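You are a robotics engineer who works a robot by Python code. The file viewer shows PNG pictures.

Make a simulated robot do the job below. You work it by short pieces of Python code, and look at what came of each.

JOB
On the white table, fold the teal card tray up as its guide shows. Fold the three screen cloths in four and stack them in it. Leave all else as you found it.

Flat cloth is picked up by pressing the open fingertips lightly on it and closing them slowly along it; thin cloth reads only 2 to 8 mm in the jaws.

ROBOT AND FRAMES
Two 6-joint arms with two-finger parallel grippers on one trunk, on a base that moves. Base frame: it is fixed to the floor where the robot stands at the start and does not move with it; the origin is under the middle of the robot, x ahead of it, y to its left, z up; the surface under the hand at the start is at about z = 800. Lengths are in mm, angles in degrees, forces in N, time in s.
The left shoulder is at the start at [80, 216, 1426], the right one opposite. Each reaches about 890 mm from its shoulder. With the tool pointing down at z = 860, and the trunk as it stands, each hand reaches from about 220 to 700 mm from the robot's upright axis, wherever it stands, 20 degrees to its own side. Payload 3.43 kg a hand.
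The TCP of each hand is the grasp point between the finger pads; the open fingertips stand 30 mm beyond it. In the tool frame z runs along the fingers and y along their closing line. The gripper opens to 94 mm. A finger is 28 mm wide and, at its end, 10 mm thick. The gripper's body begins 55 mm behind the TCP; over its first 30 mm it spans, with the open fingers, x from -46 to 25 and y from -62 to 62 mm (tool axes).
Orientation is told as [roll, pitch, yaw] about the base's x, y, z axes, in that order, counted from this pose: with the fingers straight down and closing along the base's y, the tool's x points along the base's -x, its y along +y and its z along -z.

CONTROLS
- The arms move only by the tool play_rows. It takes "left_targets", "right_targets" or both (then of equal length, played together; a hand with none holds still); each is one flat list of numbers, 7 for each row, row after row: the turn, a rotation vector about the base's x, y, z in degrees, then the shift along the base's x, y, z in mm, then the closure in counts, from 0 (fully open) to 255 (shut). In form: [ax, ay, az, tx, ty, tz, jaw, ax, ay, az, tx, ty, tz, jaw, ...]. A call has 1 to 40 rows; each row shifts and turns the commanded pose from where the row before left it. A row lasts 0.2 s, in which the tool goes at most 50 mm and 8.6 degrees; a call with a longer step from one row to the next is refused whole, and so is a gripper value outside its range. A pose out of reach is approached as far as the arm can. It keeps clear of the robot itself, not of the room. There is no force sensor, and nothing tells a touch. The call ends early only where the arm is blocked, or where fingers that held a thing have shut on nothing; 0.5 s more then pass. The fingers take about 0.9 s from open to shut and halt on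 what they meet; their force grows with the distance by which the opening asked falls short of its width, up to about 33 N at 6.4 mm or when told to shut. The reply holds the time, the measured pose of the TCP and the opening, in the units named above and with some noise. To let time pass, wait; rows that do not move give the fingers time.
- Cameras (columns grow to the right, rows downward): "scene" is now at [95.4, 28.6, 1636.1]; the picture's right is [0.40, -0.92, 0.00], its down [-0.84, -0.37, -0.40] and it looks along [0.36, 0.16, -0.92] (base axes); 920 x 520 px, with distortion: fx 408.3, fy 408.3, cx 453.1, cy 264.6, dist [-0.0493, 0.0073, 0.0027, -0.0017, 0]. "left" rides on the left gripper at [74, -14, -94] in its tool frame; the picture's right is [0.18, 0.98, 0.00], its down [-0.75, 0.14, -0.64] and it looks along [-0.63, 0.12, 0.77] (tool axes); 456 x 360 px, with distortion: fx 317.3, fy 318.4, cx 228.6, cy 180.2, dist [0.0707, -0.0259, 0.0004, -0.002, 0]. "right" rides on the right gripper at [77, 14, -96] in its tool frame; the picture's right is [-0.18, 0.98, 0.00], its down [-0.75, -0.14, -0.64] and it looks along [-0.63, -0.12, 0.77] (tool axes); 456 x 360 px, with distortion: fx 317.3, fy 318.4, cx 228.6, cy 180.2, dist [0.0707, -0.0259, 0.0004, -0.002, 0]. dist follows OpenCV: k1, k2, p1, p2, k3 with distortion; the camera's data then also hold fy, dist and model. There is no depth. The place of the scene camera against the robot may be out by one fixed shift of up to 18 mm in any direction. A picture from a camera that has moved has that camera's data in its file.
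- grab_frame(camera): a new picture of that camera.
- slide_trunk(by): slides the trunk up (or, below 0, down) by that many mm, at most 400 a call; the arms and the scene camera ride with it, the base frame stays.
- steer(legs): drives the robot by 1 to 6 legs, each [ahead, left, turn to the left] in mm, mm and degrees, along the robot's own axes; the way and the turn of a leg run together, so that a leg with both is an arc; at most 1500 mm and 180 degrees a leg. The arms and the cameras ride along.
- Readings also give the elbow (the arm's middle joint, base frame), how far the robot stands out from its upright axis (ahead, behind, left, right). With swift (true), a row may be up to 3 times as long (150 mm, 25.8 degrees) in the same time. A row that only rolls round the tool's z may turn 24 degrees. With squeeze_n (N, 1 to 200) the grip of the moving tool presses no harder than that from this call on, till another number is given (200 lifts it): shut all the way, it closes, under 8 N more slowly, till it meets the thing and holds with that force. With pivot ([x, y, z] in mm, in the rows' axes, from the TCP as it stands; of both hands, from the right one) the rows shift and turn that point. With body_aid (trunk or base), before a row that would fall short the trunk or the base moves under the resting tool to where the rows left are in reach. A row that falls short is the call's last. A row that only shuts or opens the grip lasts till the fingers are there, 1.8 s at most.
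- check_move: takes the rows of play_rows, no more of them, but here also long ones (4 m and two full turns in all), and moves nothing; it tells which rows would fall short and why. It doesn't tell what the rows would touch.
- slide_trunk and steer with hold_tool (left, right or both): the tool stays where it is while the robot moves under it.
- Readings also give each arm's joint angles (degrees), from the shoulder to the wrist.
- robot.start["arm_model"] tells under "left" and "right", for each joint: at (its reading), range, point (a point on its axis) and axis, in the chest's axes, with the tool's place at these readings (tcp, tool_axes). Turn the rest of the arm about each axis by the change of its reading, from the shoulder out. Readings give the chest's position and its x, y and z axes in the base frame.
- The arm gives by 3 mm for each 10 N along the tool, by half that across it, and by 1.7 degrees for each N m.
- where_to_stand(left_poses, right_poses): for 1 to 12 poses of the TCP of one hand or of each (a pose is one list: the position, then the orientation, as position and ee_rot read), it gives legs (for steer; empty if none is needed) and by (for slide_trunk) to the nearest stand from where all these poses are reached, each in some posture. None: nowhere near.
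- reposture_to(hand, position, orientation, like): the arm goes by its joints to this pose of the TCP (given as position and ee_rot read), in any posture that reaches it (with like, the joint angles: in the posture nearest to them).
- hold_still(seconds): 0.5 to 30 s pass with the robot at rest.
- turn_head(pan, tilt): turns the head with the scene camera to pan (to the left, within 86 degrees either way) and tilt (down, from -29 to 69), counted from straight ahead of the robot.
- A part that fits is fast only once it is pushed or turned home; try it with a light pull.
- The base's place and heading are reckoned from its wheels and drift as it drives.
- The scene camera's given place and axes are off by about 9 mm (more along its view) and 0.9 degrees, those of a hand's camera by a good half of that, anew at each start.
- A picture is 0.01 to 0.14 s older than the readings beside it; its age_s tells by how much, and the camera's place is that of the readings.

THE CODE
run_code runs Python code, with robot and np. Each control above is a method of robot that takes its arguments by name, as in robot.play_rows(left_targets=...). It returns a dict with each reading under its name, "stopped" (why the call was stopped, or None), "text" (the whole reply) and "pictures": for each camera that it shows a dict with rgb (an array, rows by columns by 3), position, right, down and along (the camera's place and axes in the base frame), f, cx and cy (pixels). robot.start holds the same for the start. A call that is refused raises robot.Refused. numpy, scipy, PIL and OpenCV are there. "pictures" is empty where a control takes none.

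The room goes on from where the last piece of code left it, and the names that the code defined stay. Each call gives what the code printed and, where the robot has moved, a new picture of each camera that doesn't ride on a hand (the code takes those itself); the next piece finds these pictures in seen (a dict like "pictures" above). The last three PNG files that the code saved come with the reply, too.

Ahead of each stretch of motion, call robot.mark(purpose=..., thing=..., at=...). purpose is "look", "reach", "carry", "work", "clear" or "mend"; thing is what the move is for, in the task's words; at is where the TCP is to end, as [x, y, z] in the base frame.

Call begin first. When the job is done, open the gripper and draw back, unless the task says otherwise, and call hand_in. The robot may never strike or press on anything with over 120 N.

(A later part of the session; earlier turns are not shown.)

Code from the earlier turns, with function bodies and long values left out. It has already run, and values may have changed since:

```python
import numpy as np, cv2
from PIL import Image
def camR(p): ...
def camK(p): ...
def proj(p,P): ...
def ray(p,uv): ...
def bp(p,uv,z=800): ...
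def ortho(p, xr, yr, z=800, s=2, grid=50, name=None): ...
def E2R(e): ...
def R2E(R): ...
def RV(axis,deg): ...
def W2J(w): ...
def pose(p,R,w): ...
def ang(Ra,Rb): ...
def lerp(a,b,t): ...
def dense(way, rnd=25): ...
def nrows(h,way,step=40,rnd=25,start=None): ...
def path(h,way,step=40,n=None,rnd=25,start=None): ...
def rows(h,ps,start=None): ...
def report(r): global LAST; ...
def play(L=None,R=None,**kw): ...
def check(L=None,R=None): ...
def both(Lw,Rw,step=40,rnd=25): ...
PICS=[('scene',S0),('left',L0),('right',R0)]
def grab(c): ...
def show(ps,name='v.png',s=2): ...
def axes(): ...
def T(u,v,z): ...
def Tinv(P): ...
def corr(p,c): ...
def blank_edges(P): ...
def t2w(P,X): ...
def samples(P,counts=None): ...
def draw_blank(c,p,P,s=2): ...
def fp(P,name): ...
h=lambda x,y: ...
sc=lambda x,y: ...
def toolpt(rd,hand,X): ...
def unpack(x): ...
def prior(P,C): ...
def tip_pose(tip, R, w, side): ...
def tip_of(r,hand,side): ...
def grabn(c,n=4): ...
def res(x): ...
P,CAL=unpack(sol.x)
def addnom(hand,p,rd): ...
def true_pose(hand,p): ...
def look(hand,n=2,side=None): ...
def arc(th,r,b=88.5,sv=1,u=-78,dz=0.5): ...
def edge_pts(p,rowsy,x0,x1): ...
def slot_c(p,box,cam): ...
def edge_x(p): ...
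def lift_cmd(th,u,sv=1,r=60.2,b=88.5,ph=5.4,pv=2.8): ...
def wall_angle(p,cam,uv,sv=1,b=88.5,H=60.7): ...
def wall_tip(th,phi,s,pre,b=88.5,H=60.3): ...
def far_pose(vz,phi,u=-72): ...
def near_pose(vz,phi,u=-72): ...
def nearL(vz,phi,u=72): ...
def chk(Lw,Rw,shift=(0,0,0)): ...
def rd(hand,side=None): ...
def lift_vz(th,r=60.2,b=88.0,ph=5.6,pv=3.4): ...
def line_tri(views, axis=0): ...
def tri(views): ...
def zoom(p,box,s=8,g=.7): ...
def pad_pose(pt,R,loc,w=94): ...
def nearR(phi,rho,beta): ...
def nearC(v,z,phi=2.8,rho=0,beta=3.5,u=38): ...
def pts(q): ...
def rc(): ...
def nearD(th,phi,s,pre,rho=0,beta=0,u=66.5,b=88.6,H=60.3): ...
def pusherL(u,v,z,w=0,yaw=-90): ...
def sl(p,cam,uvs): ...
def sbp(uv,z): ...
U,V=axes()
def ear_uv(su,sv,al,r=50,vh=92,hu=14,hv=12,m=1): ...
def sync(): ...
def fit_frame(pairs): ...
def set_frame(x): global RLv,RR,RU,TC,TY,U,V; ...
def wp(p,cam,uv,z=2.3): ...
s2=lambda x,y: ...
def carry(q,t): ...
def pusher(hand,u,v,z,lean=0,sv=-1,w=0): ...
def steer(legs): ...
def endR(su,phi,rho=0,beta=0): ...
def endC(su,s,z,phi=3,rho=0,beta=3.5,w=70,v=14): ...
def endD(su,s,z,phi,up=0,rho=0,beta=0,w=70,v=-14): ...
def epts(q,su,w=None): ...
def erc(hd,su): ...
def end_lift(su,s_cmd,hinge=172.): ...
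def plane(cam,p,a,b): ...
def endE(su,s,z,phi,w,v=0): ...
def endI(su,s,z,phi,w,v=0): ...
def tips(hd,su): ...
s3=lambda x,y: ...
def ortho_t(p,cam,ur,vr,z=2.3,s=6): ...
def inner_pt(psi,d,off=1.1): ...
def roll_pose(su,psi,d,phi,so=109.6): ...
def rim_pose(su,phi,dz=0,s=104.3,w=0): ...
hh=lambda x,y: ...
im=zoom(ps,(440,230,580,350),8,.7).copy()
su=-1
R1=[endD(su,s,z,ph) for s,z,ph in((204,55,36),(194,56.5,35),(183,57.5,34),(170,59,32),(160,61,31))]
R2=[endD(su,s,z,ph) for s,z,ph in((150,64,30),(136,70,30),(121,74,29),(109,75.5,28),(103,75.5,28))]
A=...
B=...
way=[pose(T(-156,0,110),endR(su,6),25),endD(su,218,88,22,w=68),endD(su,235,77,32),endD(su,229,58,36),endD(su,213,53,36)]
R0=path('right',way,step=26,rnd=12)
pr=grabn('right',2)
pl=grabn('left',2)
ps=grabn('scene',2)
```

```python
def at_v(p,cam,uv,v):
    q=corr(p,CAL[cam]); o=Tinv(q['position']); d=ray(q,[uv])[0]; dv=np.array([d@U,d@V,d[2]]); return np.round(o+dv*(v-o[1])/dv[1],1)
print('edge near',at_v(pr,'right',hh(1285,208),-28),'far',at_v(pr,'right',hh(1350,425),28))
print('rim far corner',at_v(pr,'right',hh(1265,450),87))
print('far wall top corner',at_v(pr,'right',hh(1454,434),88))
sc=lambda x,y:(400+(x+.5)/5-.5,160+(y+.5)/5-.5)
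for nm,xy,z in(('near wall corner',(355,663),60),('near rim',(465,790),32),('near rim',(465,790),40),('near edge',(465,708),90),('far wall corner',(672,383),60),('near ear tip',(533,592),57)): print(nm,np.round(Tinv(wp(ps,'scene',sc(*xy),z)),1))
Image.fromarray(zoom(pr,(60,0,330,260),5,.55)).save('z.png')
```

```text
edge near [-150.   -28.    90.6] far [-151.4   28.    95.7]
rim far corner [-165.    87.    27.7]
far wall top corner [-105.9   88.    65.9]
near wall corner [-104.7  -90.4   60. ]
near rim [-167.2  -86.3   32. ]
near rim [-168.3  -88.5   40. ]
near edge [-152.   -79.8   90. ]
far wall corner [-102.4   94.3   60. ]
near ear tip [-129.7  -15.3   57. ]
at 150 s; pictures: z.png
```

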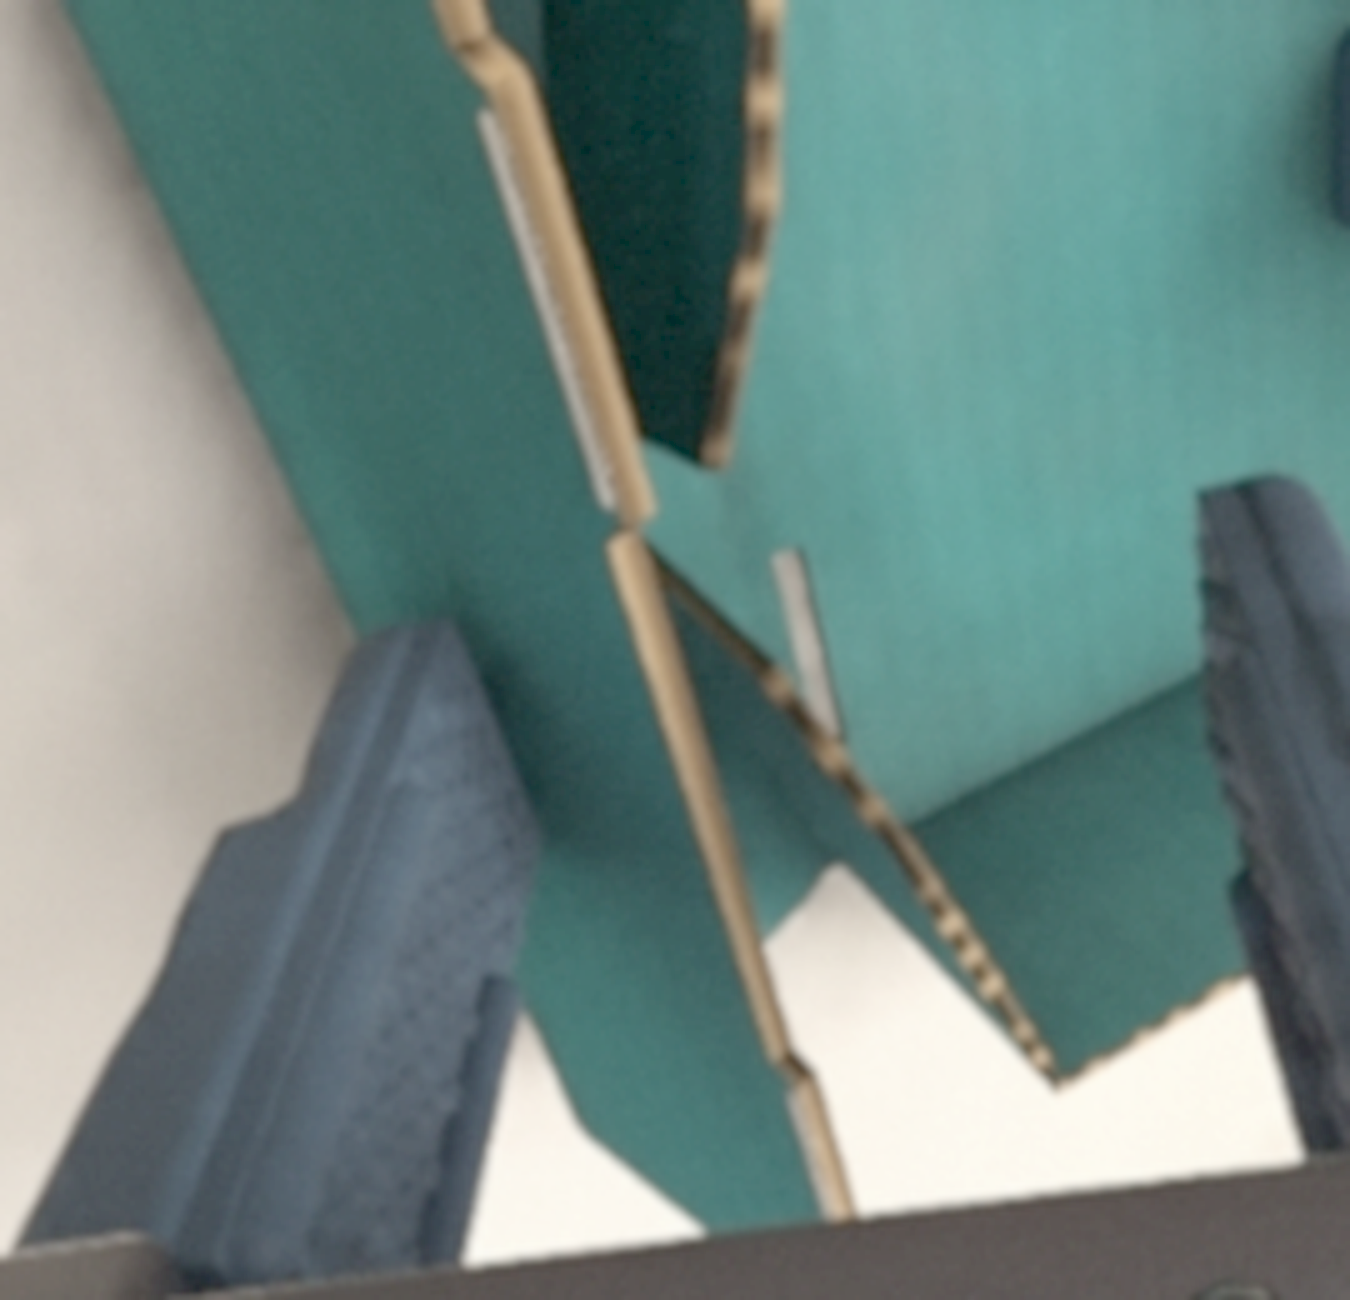

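```python
def flap_pt(th,b,d,off=1.1):
    dr=lambda a:np.array([np.cos(np.radians(a)),np.sin(np.radians(a))])
    return np.array([108,1.2])+62.6*dr(th)+7.5*dr(th+b/2)+d*dr(th+b)+off*dr(th+b-90)
print(flap_pt(26,80,27.8))
R2=[endE(su,*flap_pt(th,b,28.5),ph,70) for th,b,ph in((29,79,31),(33,78,32),(37,76,33),(41,75,34))]
print([flap_pt(th,b,28.5).round(1).tolist() for th,b in((29,79),(33,78),(37,76),(41,75))])
robot.mark(purpose='work',thing='right end wall of the teal card tray',at=R2[-1]['p'].round().tolist())
play(None,R2); tips('right',su)
pr=grabn('right',2); pl=grabn('left',2); show([pl,pr],'h.png',2)
ps=grabn('scene',2); Image.fromarray(zoom(ps,(400,160,600,350),5,.7)).save('z.png')
```

```text
[160.7097015   62.51990096]
[[157.7, 66.0], [153.6, 69.4], [149.8, 72.8], [145.2, 75.7]]
t 151.4 stopped: None
  left [446.3 197.8 832.7] [0.0, -0.3, -23.4] w 65.9 err [1.6 0.3 6.7] aerr 0.4
  right [374.2  34.2 921.3] [33.6, 0.0, -23.5] w 68.4 err [ 0.8 -0.2  1.1] aerr 0.4
   outer,inner [[144.7, 0.8, 77.4], [87.8, 0.7, 115.2]] cmd [[145.2, -0.0, 75.7], [87.2, 0.0, 114.9]]
at 151 s; pictures: scene, h.png, z.png
```

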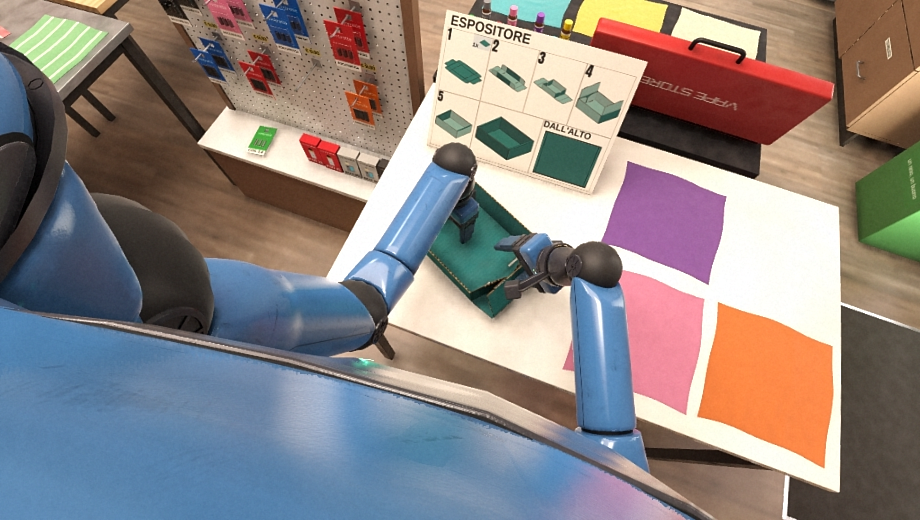

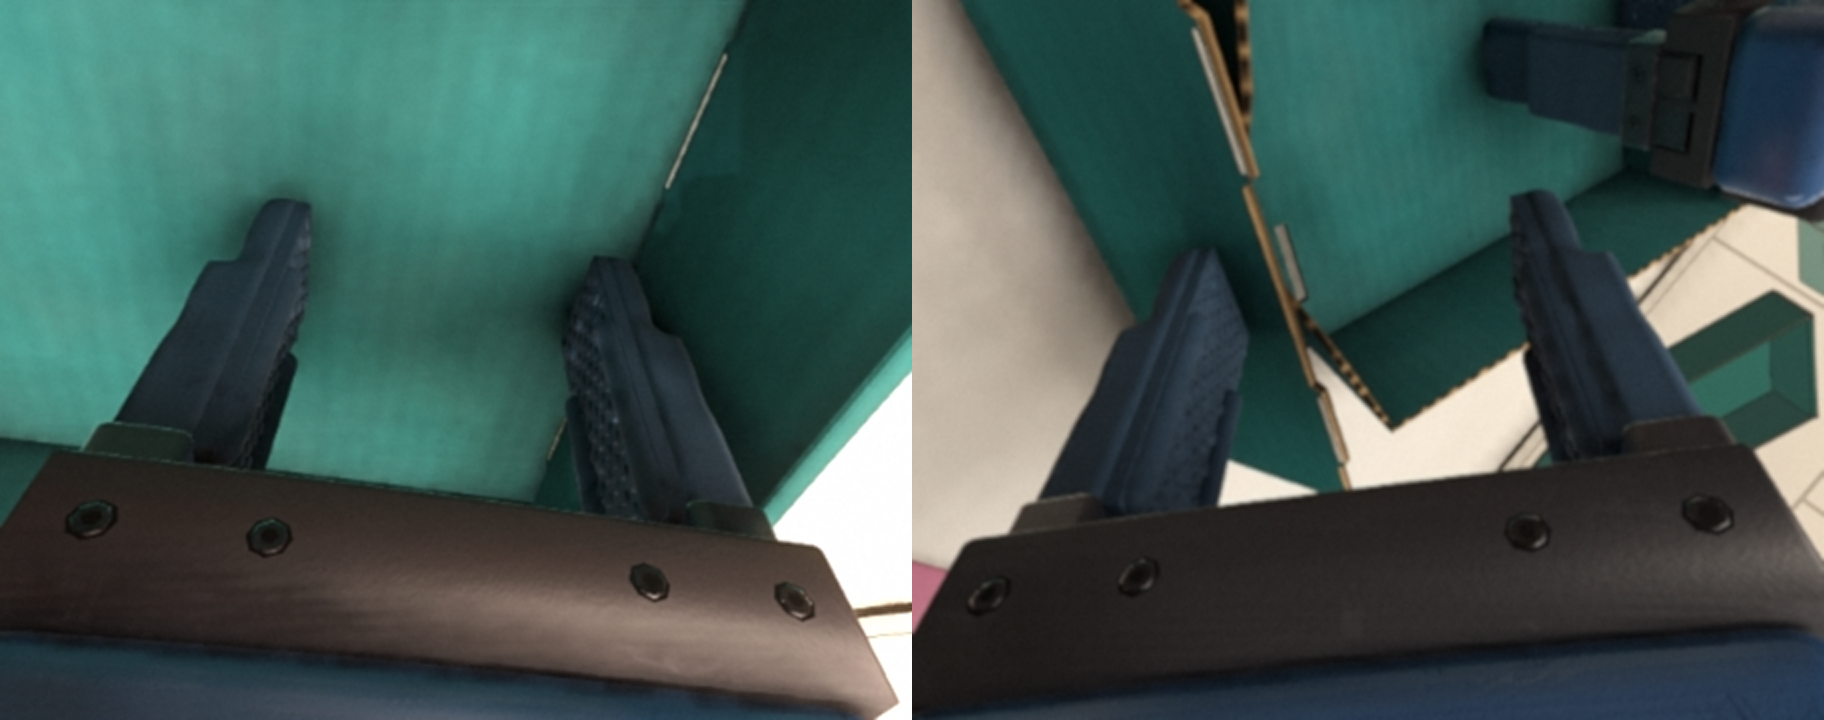

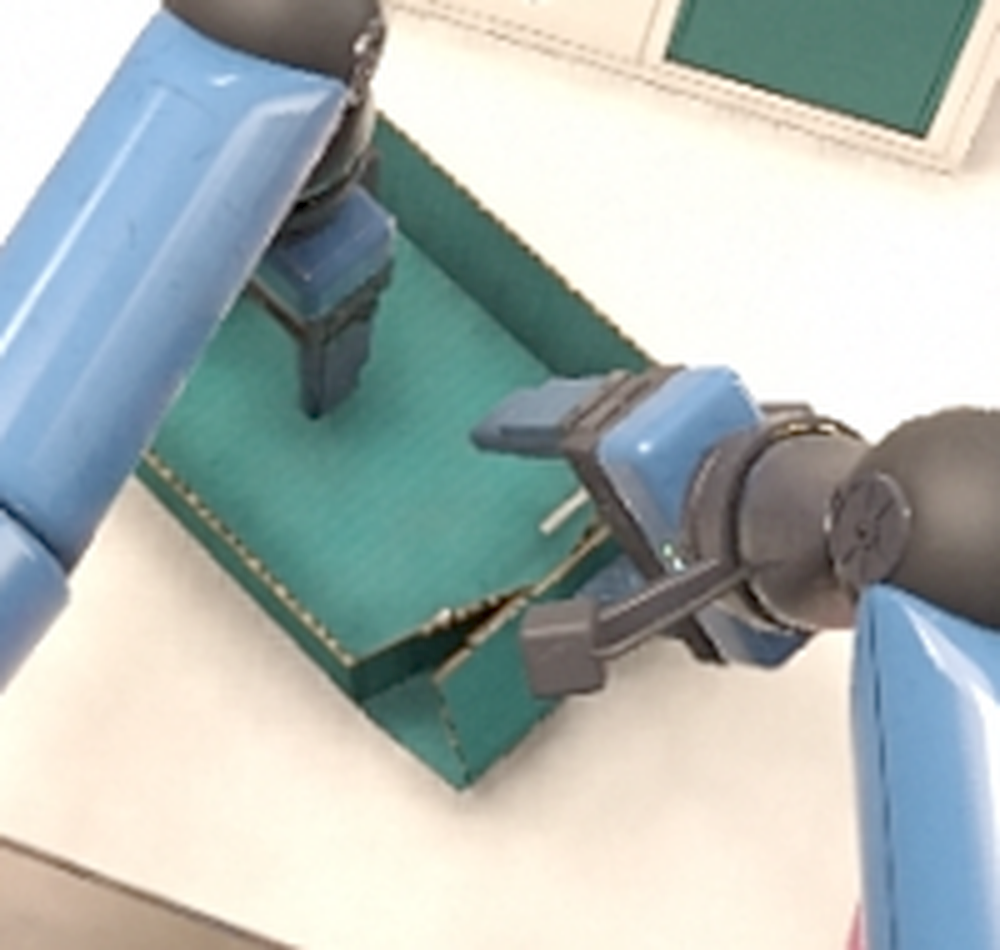

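```python
pl=grabn('left',8)
old=[p for c,p in PICS if c=='left'][-3]
Image.fromarray(np.hstack([zoom(old,(250,0,456,270),4,.55),zoom(pl,(250,0,456,270),4,.55)])).save('z.png')
Image.fromarray(np.hstack([zoom(old,(320,10,410,130),9,.5),zoom(pl,(310,10,400,130),9,.5)])).save('z2.png')
print('edge near',at_v(pr,'right',hh(1250,180),-28),'far',at_v(pr,'right',hh(1316,385),28))
print('far wall top corner',at_v(pr,'right',hh(1393,428),88))
print('barb ends',at_v(pl,'left',h(667,187),-29),at_v(pl,'left',h(726,55),-62))
print('old',sl(old,'left',[h(710,190),h(773,62),h(703,205),h(786,40)]))
```

```text
edge near [-134.5  -28.    87.7] far [-136.3   28.    92.4]
far wall top corner [-104.8   88.    66.7]
barb ends [ 92.  -29.   -2.9] [ 81.9 -62.   20.7]
old [[99.6, -32.2], [99.4, -58.9], [99.7, -28.5], [99.8, -62.9]]
at 151 s; pictures: z.png, z2.png
```

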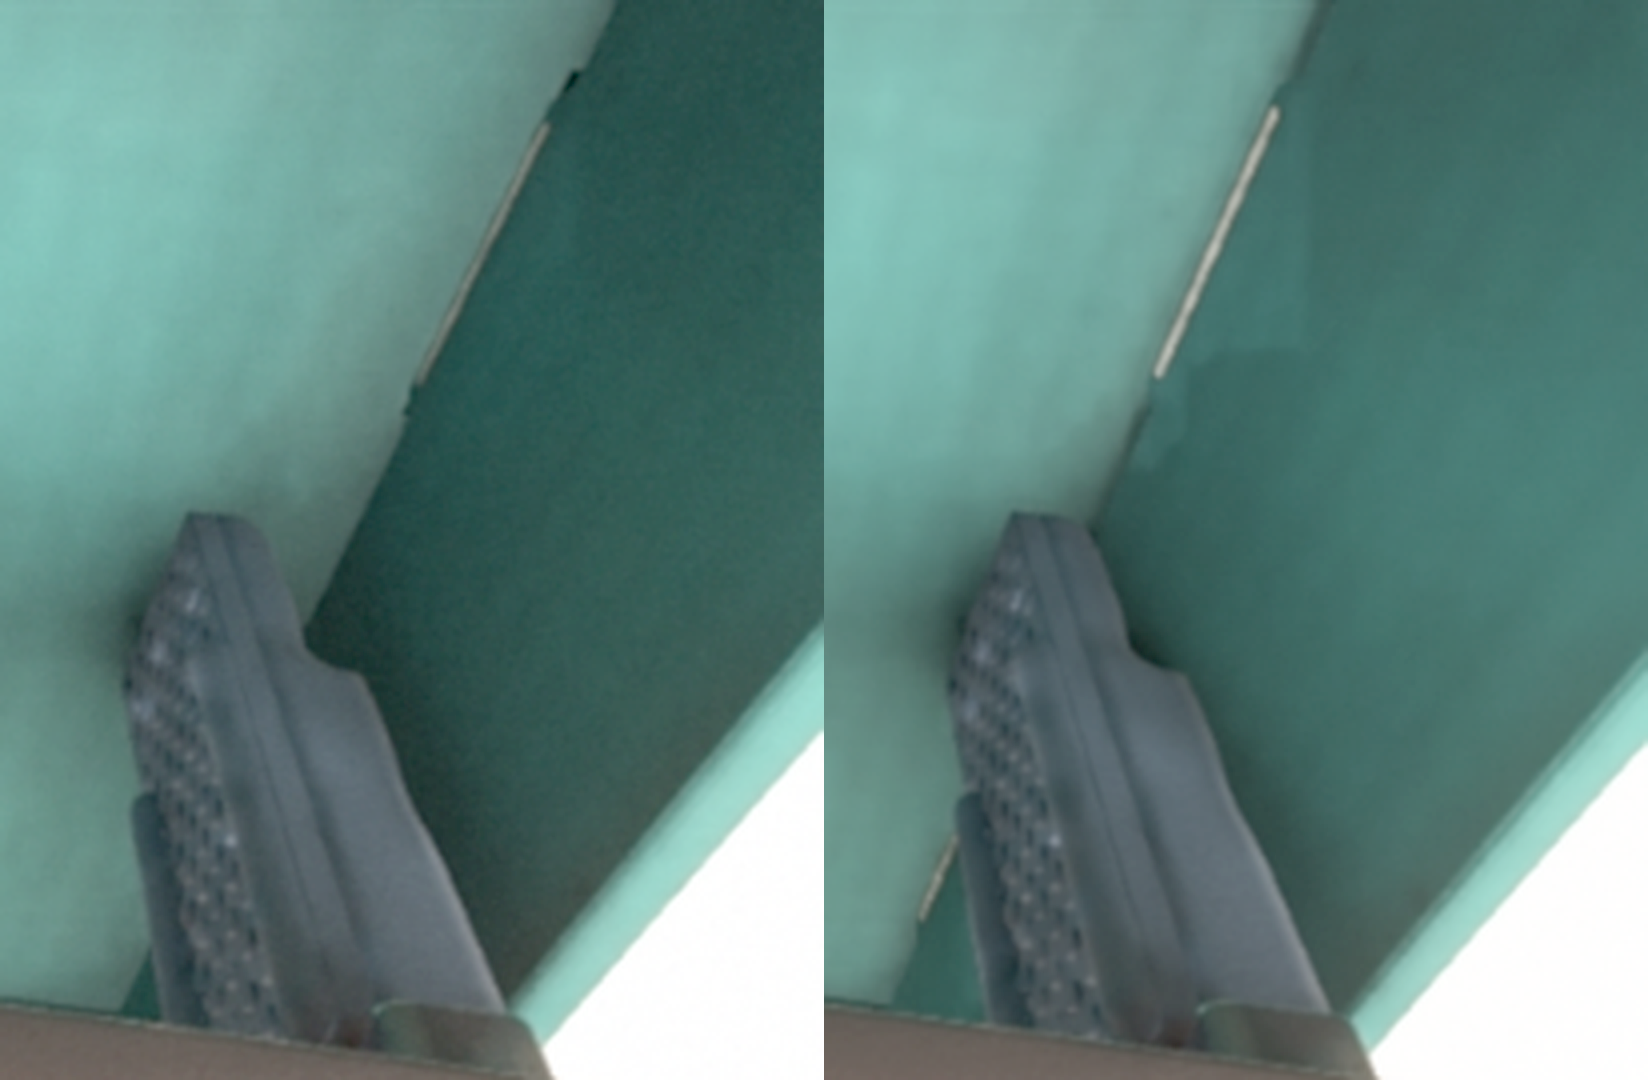

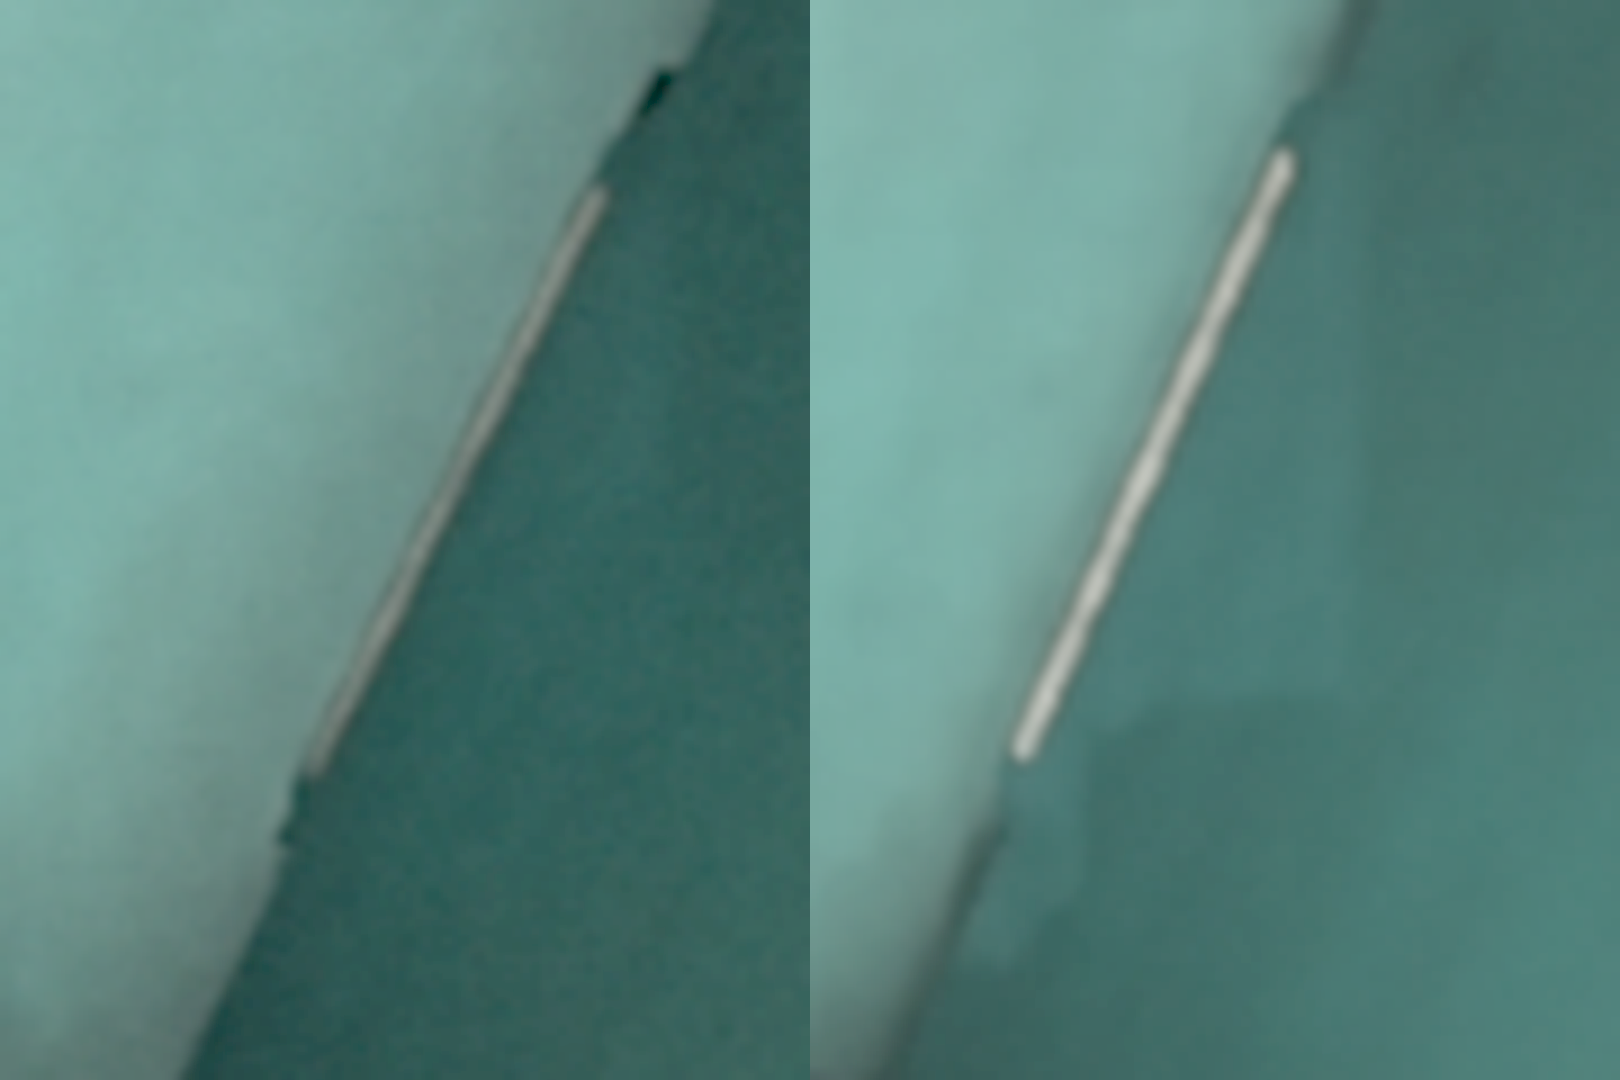

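```python
Y1=[endE(su,s,z,ph,w,v) for s,z,ph,w,v in((151,74,32,68,0),(162,68,27,61,0),(173,60,20,50,.5),(181,53,15,42,.8),(183,48,13,39,.8))]
robot.mark(purpose='mend',thing='right ears of the teal card tray',at=Y1[-1]['p'].round().tolist())
play(None,Y1); tips('right',su)
pr=grabn('right',4); pl=grabn('left',2); show([pl,pr],'h.png',2)
ps=grabn('scene',2); Image.fromarray(zoom(ps,(400,160,600,350),5,.7)).save('z.png')
```

```text
t 152.8 stopped: None
  left [446.2 197.7 832.7] [0.0, -0.3, -23.4] w 65.9 err [1.5 0.2 6.7] aerr 0.4
  right [ 3.592e+02 -6.000e-01  8.827e+02] [12.8, 0.0, -23.5] w 39.2 err [ 0.1 -0.1  1.1] aerr 0.2
   outer,inner [[183.2, 1.0, 49.1], [145.0, 0.9, 57.8]] cmd [[183.0, 0.8, 48.0], [145.0, 0.8, 56.8]]
at 153 s; pictures: scene, h.png, z.png
```

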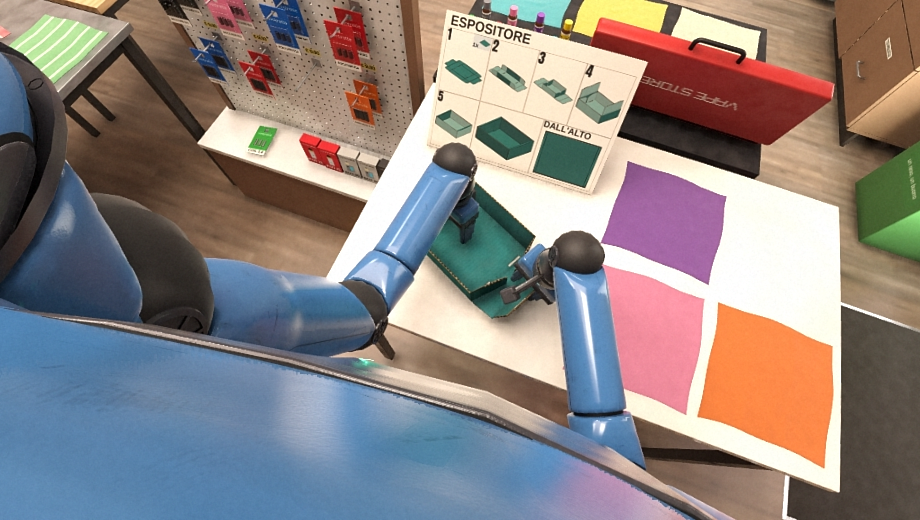

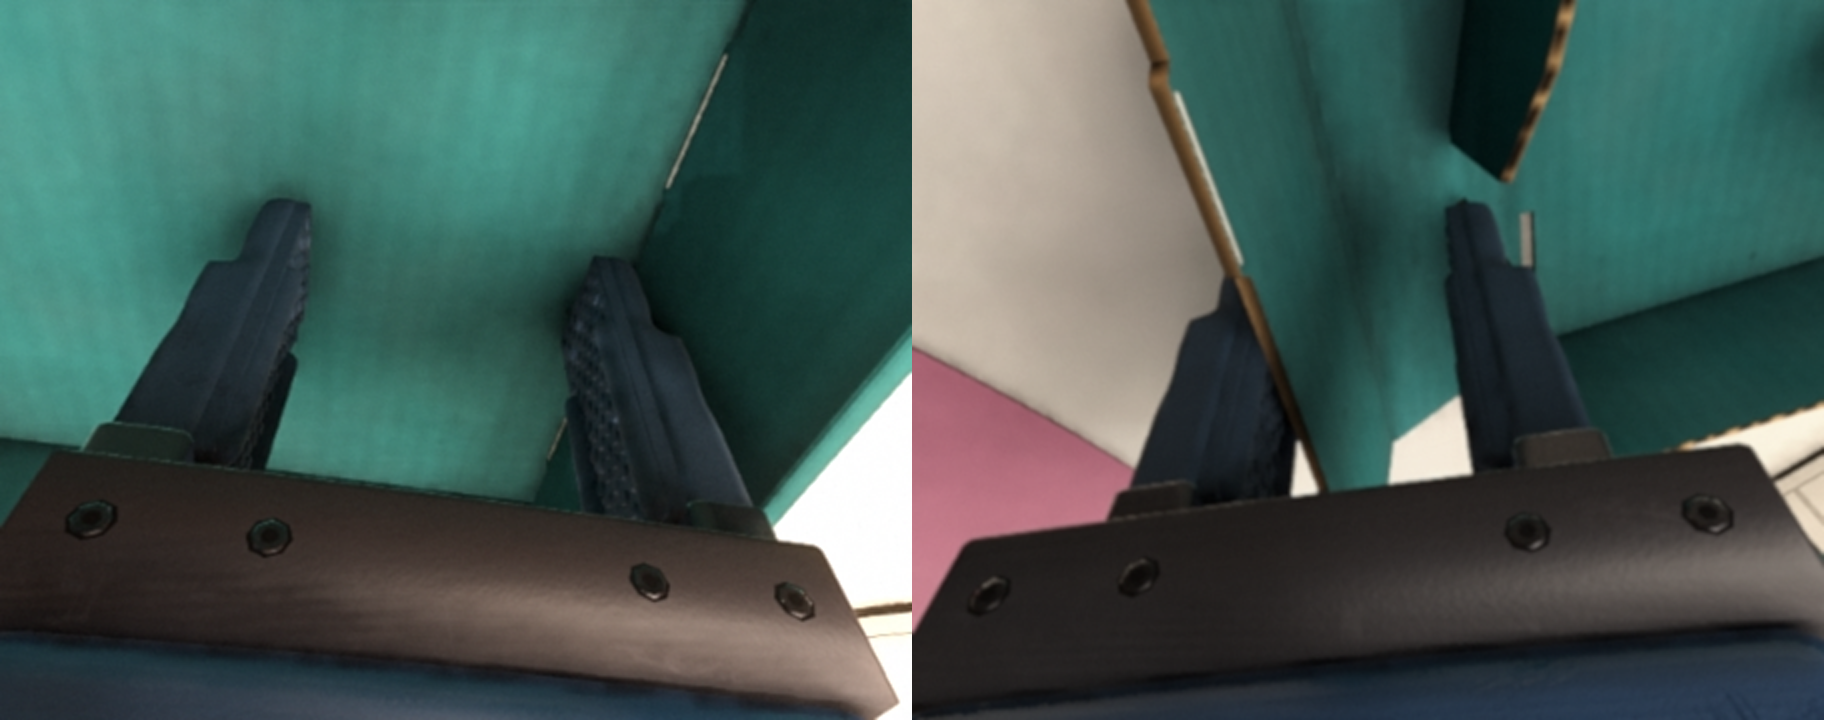

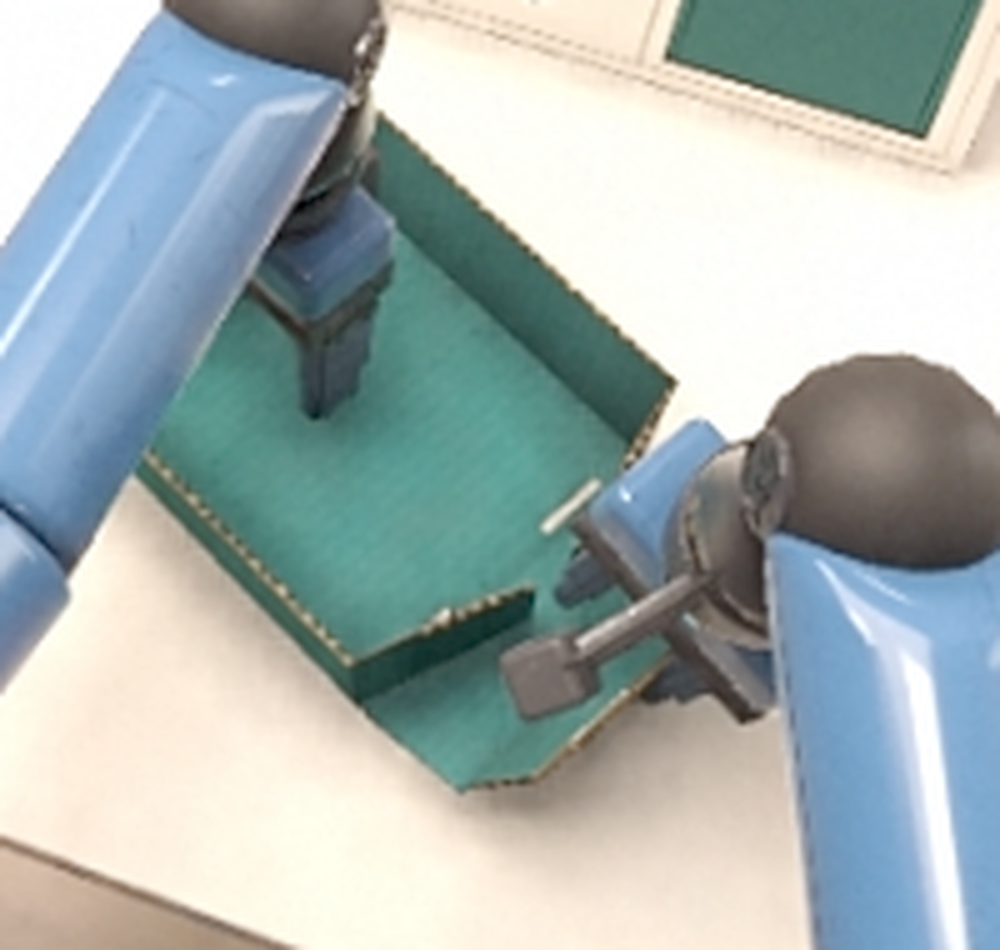

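```python
RP=[p for c,p in PICS if c=='right']
pH,p1,p2,p3=RP[-4:]
print([np.round(Tinv(p['position'])).tolist() for p in RP[-4:]])
print('near top',np.round(Tinv(tri([('right',pH,hh(1458,201)),('right',p3,hh(1508,180))])),1),np.round(Tinv(tri([('right',p1,hh(1321,186)),('right',p3,hh(1508,180))])),1))
print('near low',np.round(Tinv(tri([('right',pH,hh(1441,148)),('right',p3,hh(1452,141))])),1))
print('far top',np.round(Tinv(tri([('right',pH,hh(1468,298)),('right',p1,hh(1366,298))])),1))
for z in(52,54,56): print(z,np.round(Tinv(wp(p3,'right',hh(1508,180),z)),1),np.round(Tinv(wp(p1,'right',hh(1366,298),z)),1))
for z in(10,12,14): print(z,np.round(Tinv(wp(p3,'right',hh(1452,141),z)),1),np.round(Tinv(wp(p1,'right',hh(1292,218),z)),1))
print('rim far',at_v(p3,'right',hh(1392,440),87),'edge',at_v(p3,'right',hh(1238,275),-28))
Image.fromarray(np.hstack([zoom(pH,(235,40,325,190),7,.5),zoom(p3,(245,30,335,180),7,.5)])).save('z.png')
```

```text
[[-138.0, -75.0, 182.0], [-183.0, -75.0, 196.0], [-174.0, -75.0, 210.0], [-178.0, -75.0, 180.0]]
near top [-128.8  -14.2   57.5] [-127.1  -11.8   52.8]
near low [-129.7  -10.4   18.8]
far top [-129.4   10.1   68.3]
52 [-126.7  -11.3   52. ] [-121.5   27.5   52. ]
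54 [-127.5  -12.4   54. ] [-122.4   26.    54. ]
56 [-128.2  -13.4   56. ] [-123.2   24.6   56. ]
10 [-127.2   -6.4   10. ] [-123.9   14.5   10. ]
12 [-127.7   -7.2   12. ] [-124.5   13.5   12. ]
14 [-128.3   -8.1   14. ] [-125.2   12.5   14. ]
rim far [-166.    87.    28.9] edge [-189.4  -28.    90.7]
at 153 s; pictures: z.png
```

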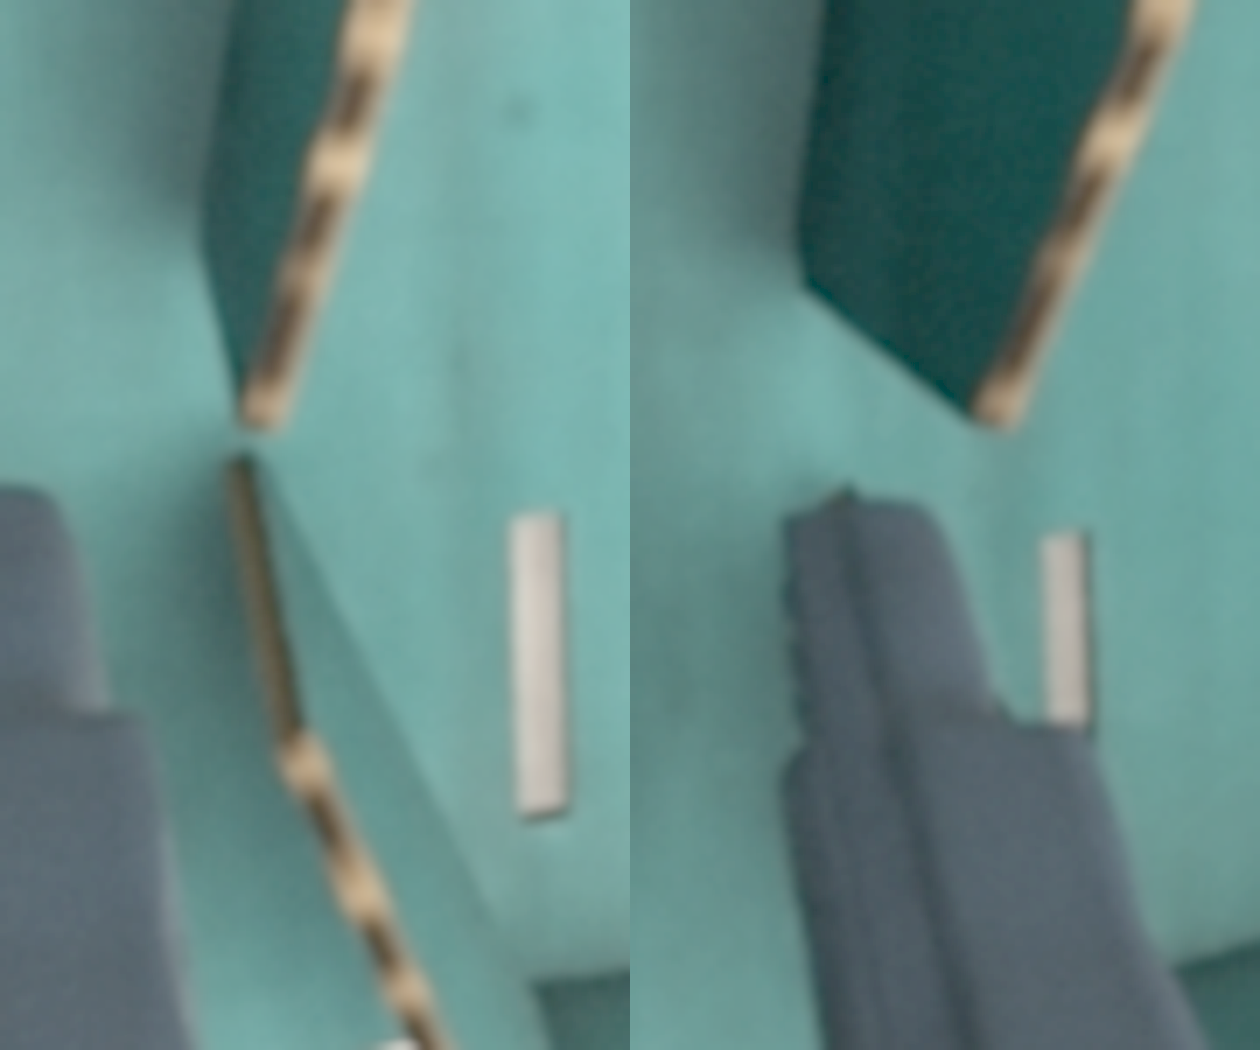

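```python
print(np.round(Tinv(wp(p3,'right',(276.4,99.6),13)),1))
Y2=[endE(su,s,z,ph,w,v) for s,z,ph,w,v in((183,36,12,40,1.3),(182,23,12,41,1.4),(179,18,12,42,1.4),(173,17,12,42,1.4),(167,17,12,42,1.4))]
robot.mark(purpose='work',thing='right ears of the teal card tray',at=Y2[-1]['p'].round().tolist())
play(None,Y2); tips('right',su)
pr=grabn('right',4); pl=grabn('left',2); show([pl,pr],'h.png',2)
ps=grabn('scene',3); Image.fromarray(zoom(ps,(400,160,600,350),5,.7)).save('z.png')
```

```text
[-125.7   11.3   13. ]
t 154.2 stopped: None
  left [446.2 197.7 832.7] [0.0, -0.3, -23.4] w 65.9 err [1.5 0.2 6.7] aerr 0.4
  right [368.3  15.5 851.9] [11.7, 0.2, -23.5] w 42.1 err [ 1.5 -0.3  1.2] aerr 0.4
   outer,inner [[166.9, 2.7, 18.3], [125.6, 2.7, 26.8]] cmd [[167.0, 1.4, 17.0], [125.9, 1.4, 25.7]]
at 154 s; pictures: scene, h.png, z.png
```

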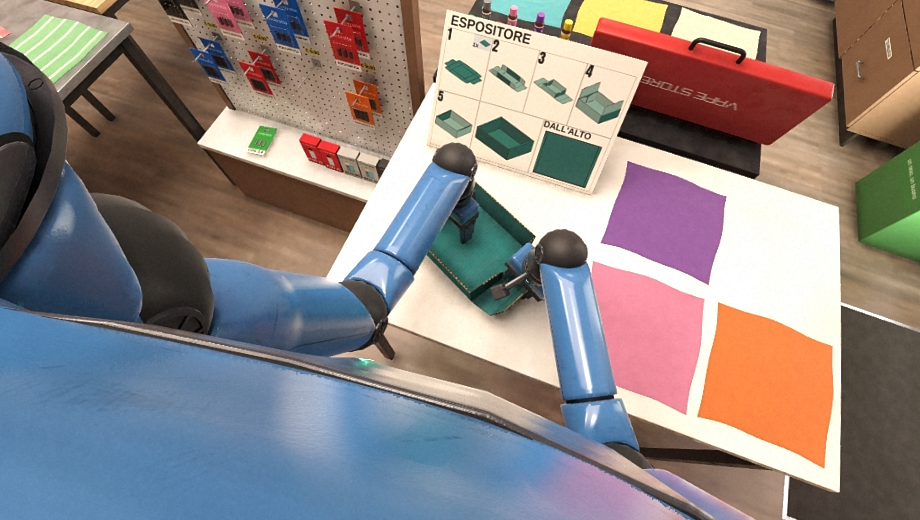

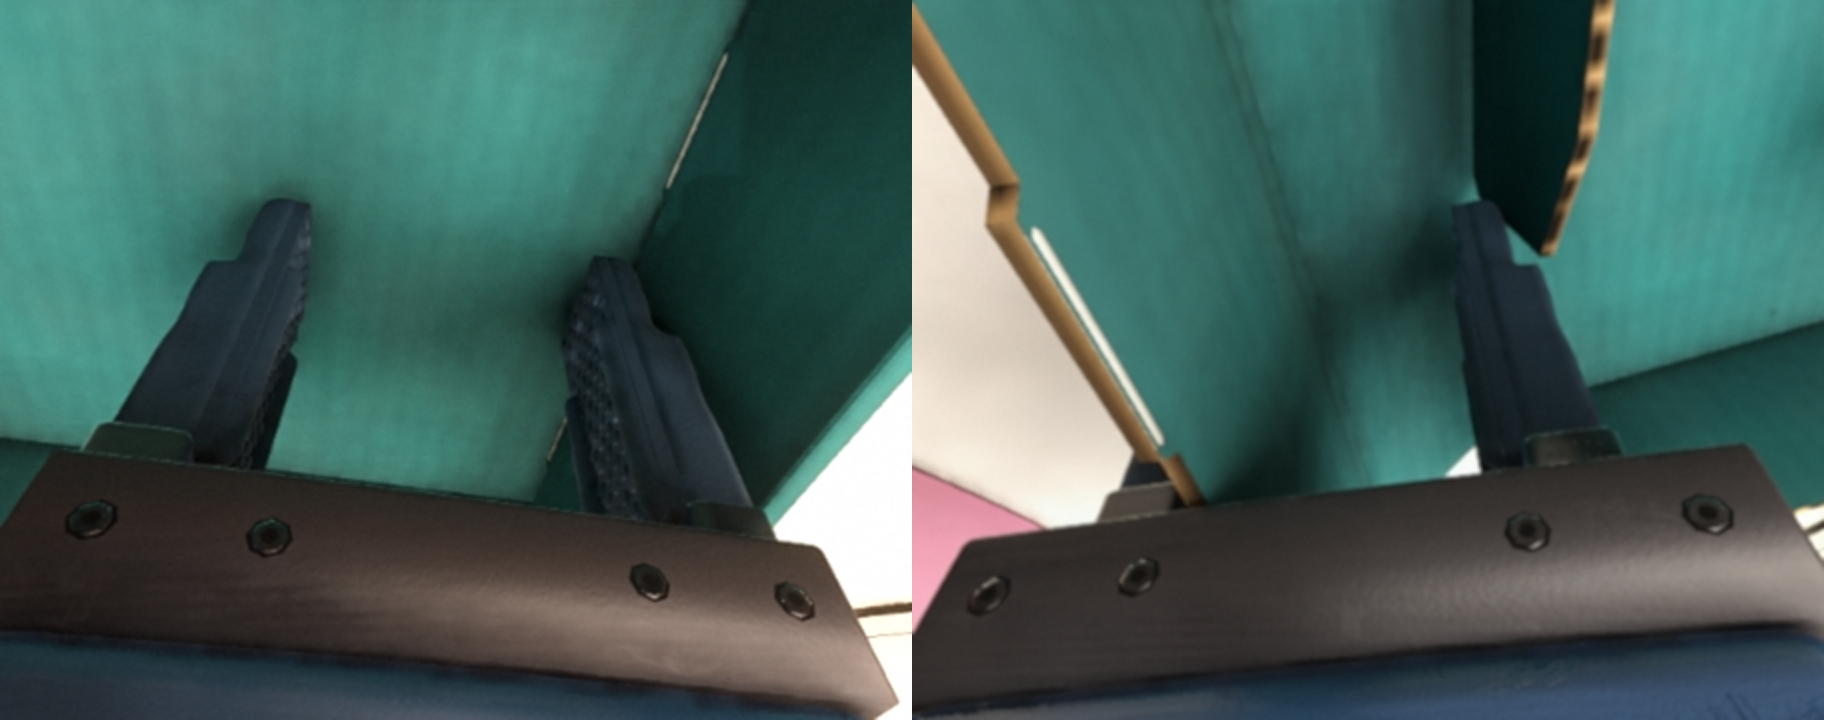

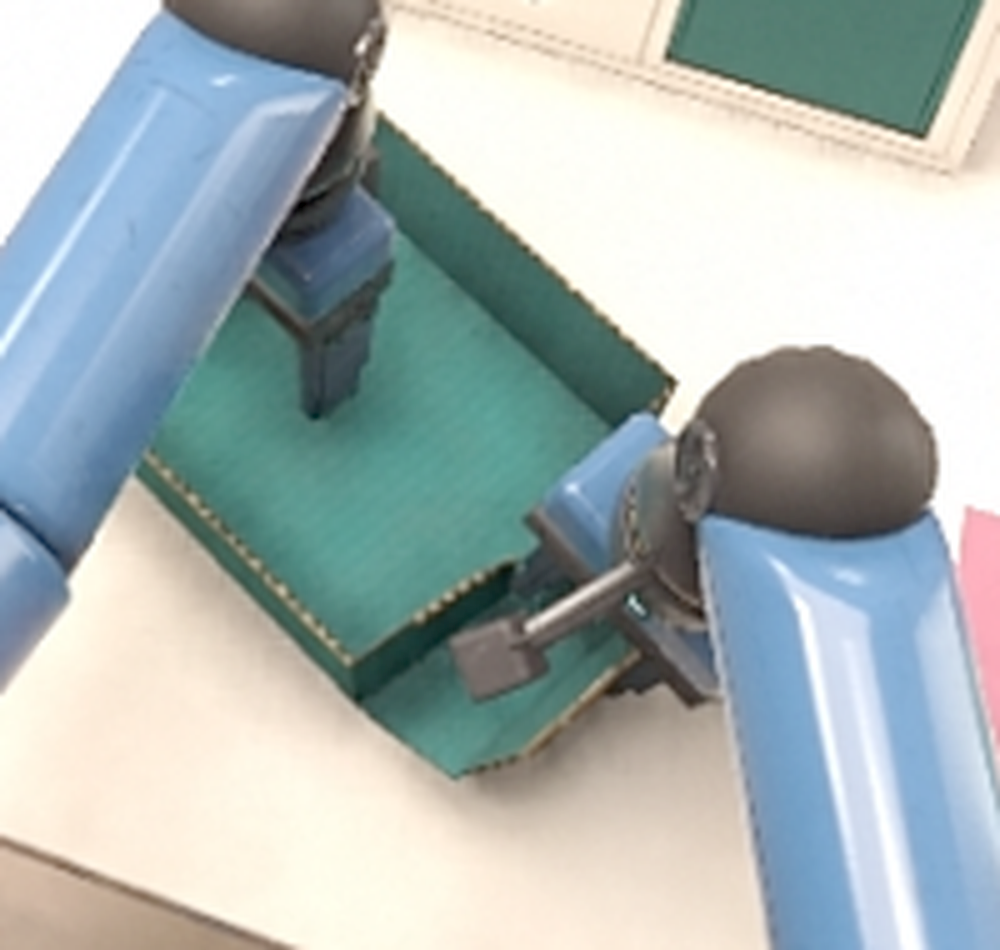

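```python
def on_radius(p,cam,uv,r):
    q=corr(p,CAL[cam]); o=Tinv(q['position']); d=ray(q,[uv])[0]; dv=np.array([d@U,d@V,d[2]])
    ts=np.arange(40,330,.2); P=o+ts[:,None]*dv; rr=np.hypot(np.abs(P[:,0])-108,P[:,2]-2.3); i=np.where(np.diff(np.sign(rr-r)))[0]
    return [(np.round(P[k],1).tolist(),round(np.degrees(np.arctan2(P[k,2]-2.3,abs(P[k,0])-108)),1)) for k in i]
print(on_radius(pr,'right',hh(1222,0),62.5),on_radius(pr,'right',hh(1300,260),62.5))
print('edge',at_v(pr,'right',hh(1168,458),-28),at_v(pr,'right',hh(1003,186),-63))
print('near ear top',np.round(Tinv(wp(pr,'right',hh(1550,253),54)),1))
```

```text
[([-160.7, -60.9, 35.9], np.float64(32.5)), ([-162.5, -51.3, -28.2], np.float64(-29.2))] [([-160.8, -12.4, 35.9], np.float64(32.5)), ([-162.5, 23.0, -28.1], np.float64(-29.2))]
edge [-180.  -28.  101.] [-178.5  -63.   105.1]
near ear top [-113.1   -9.4   54. ]
at 154 s; pictures: none, as the robot has not moved
```

```python
Y3=[endE(su,s,z,ph,w,v) for s,z,ph,w,v in((164.5,21,12,42,1),(159,28,12,42,.5),(153,34,12,42,.5),(147,40,12,42,.3),(141,46,12,44,0),(135,54,13,48,0),(129,63,16,55,0),(121,72,21,62,0),(111,75.5,26,68,0),(104,75.5,28,70,0))]
robot.mark(purpose='work',thing='right end wall of the teal card tray',at=Y3[-1]['p'].round().tolist())
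play(None,Y3); tips('right',su)
pr=grabn('right',3); pl=grabn('left',2); show([pl,pr],'h.png',2)
ps=grabn('scene',3); Image.fromarray(zoom(ps,(400,160,600,350),5,.7)).save('z.png')
```

```text
t 156.9 stopped: None
  left [446.2 197.6 832.7] [0.0, -0.3, -23.4] w 66.2 err [1.5 0.1 6.7] aerr 0.4
  right [391.9  75.7 920.4] [27.9, 0.0, -23.5] w 70.6 err [ 0.1 -0.7  2. ] aerr 0.1
   outer,inner [[104.9, 0.4, 77.4], [42.5, 0.3, 110.4]] cmd [[104.0, 0.0, 75.5], [42.2, 0.0, 108.4]]
at 157 s; pictures: scene, h.png, z.png
```

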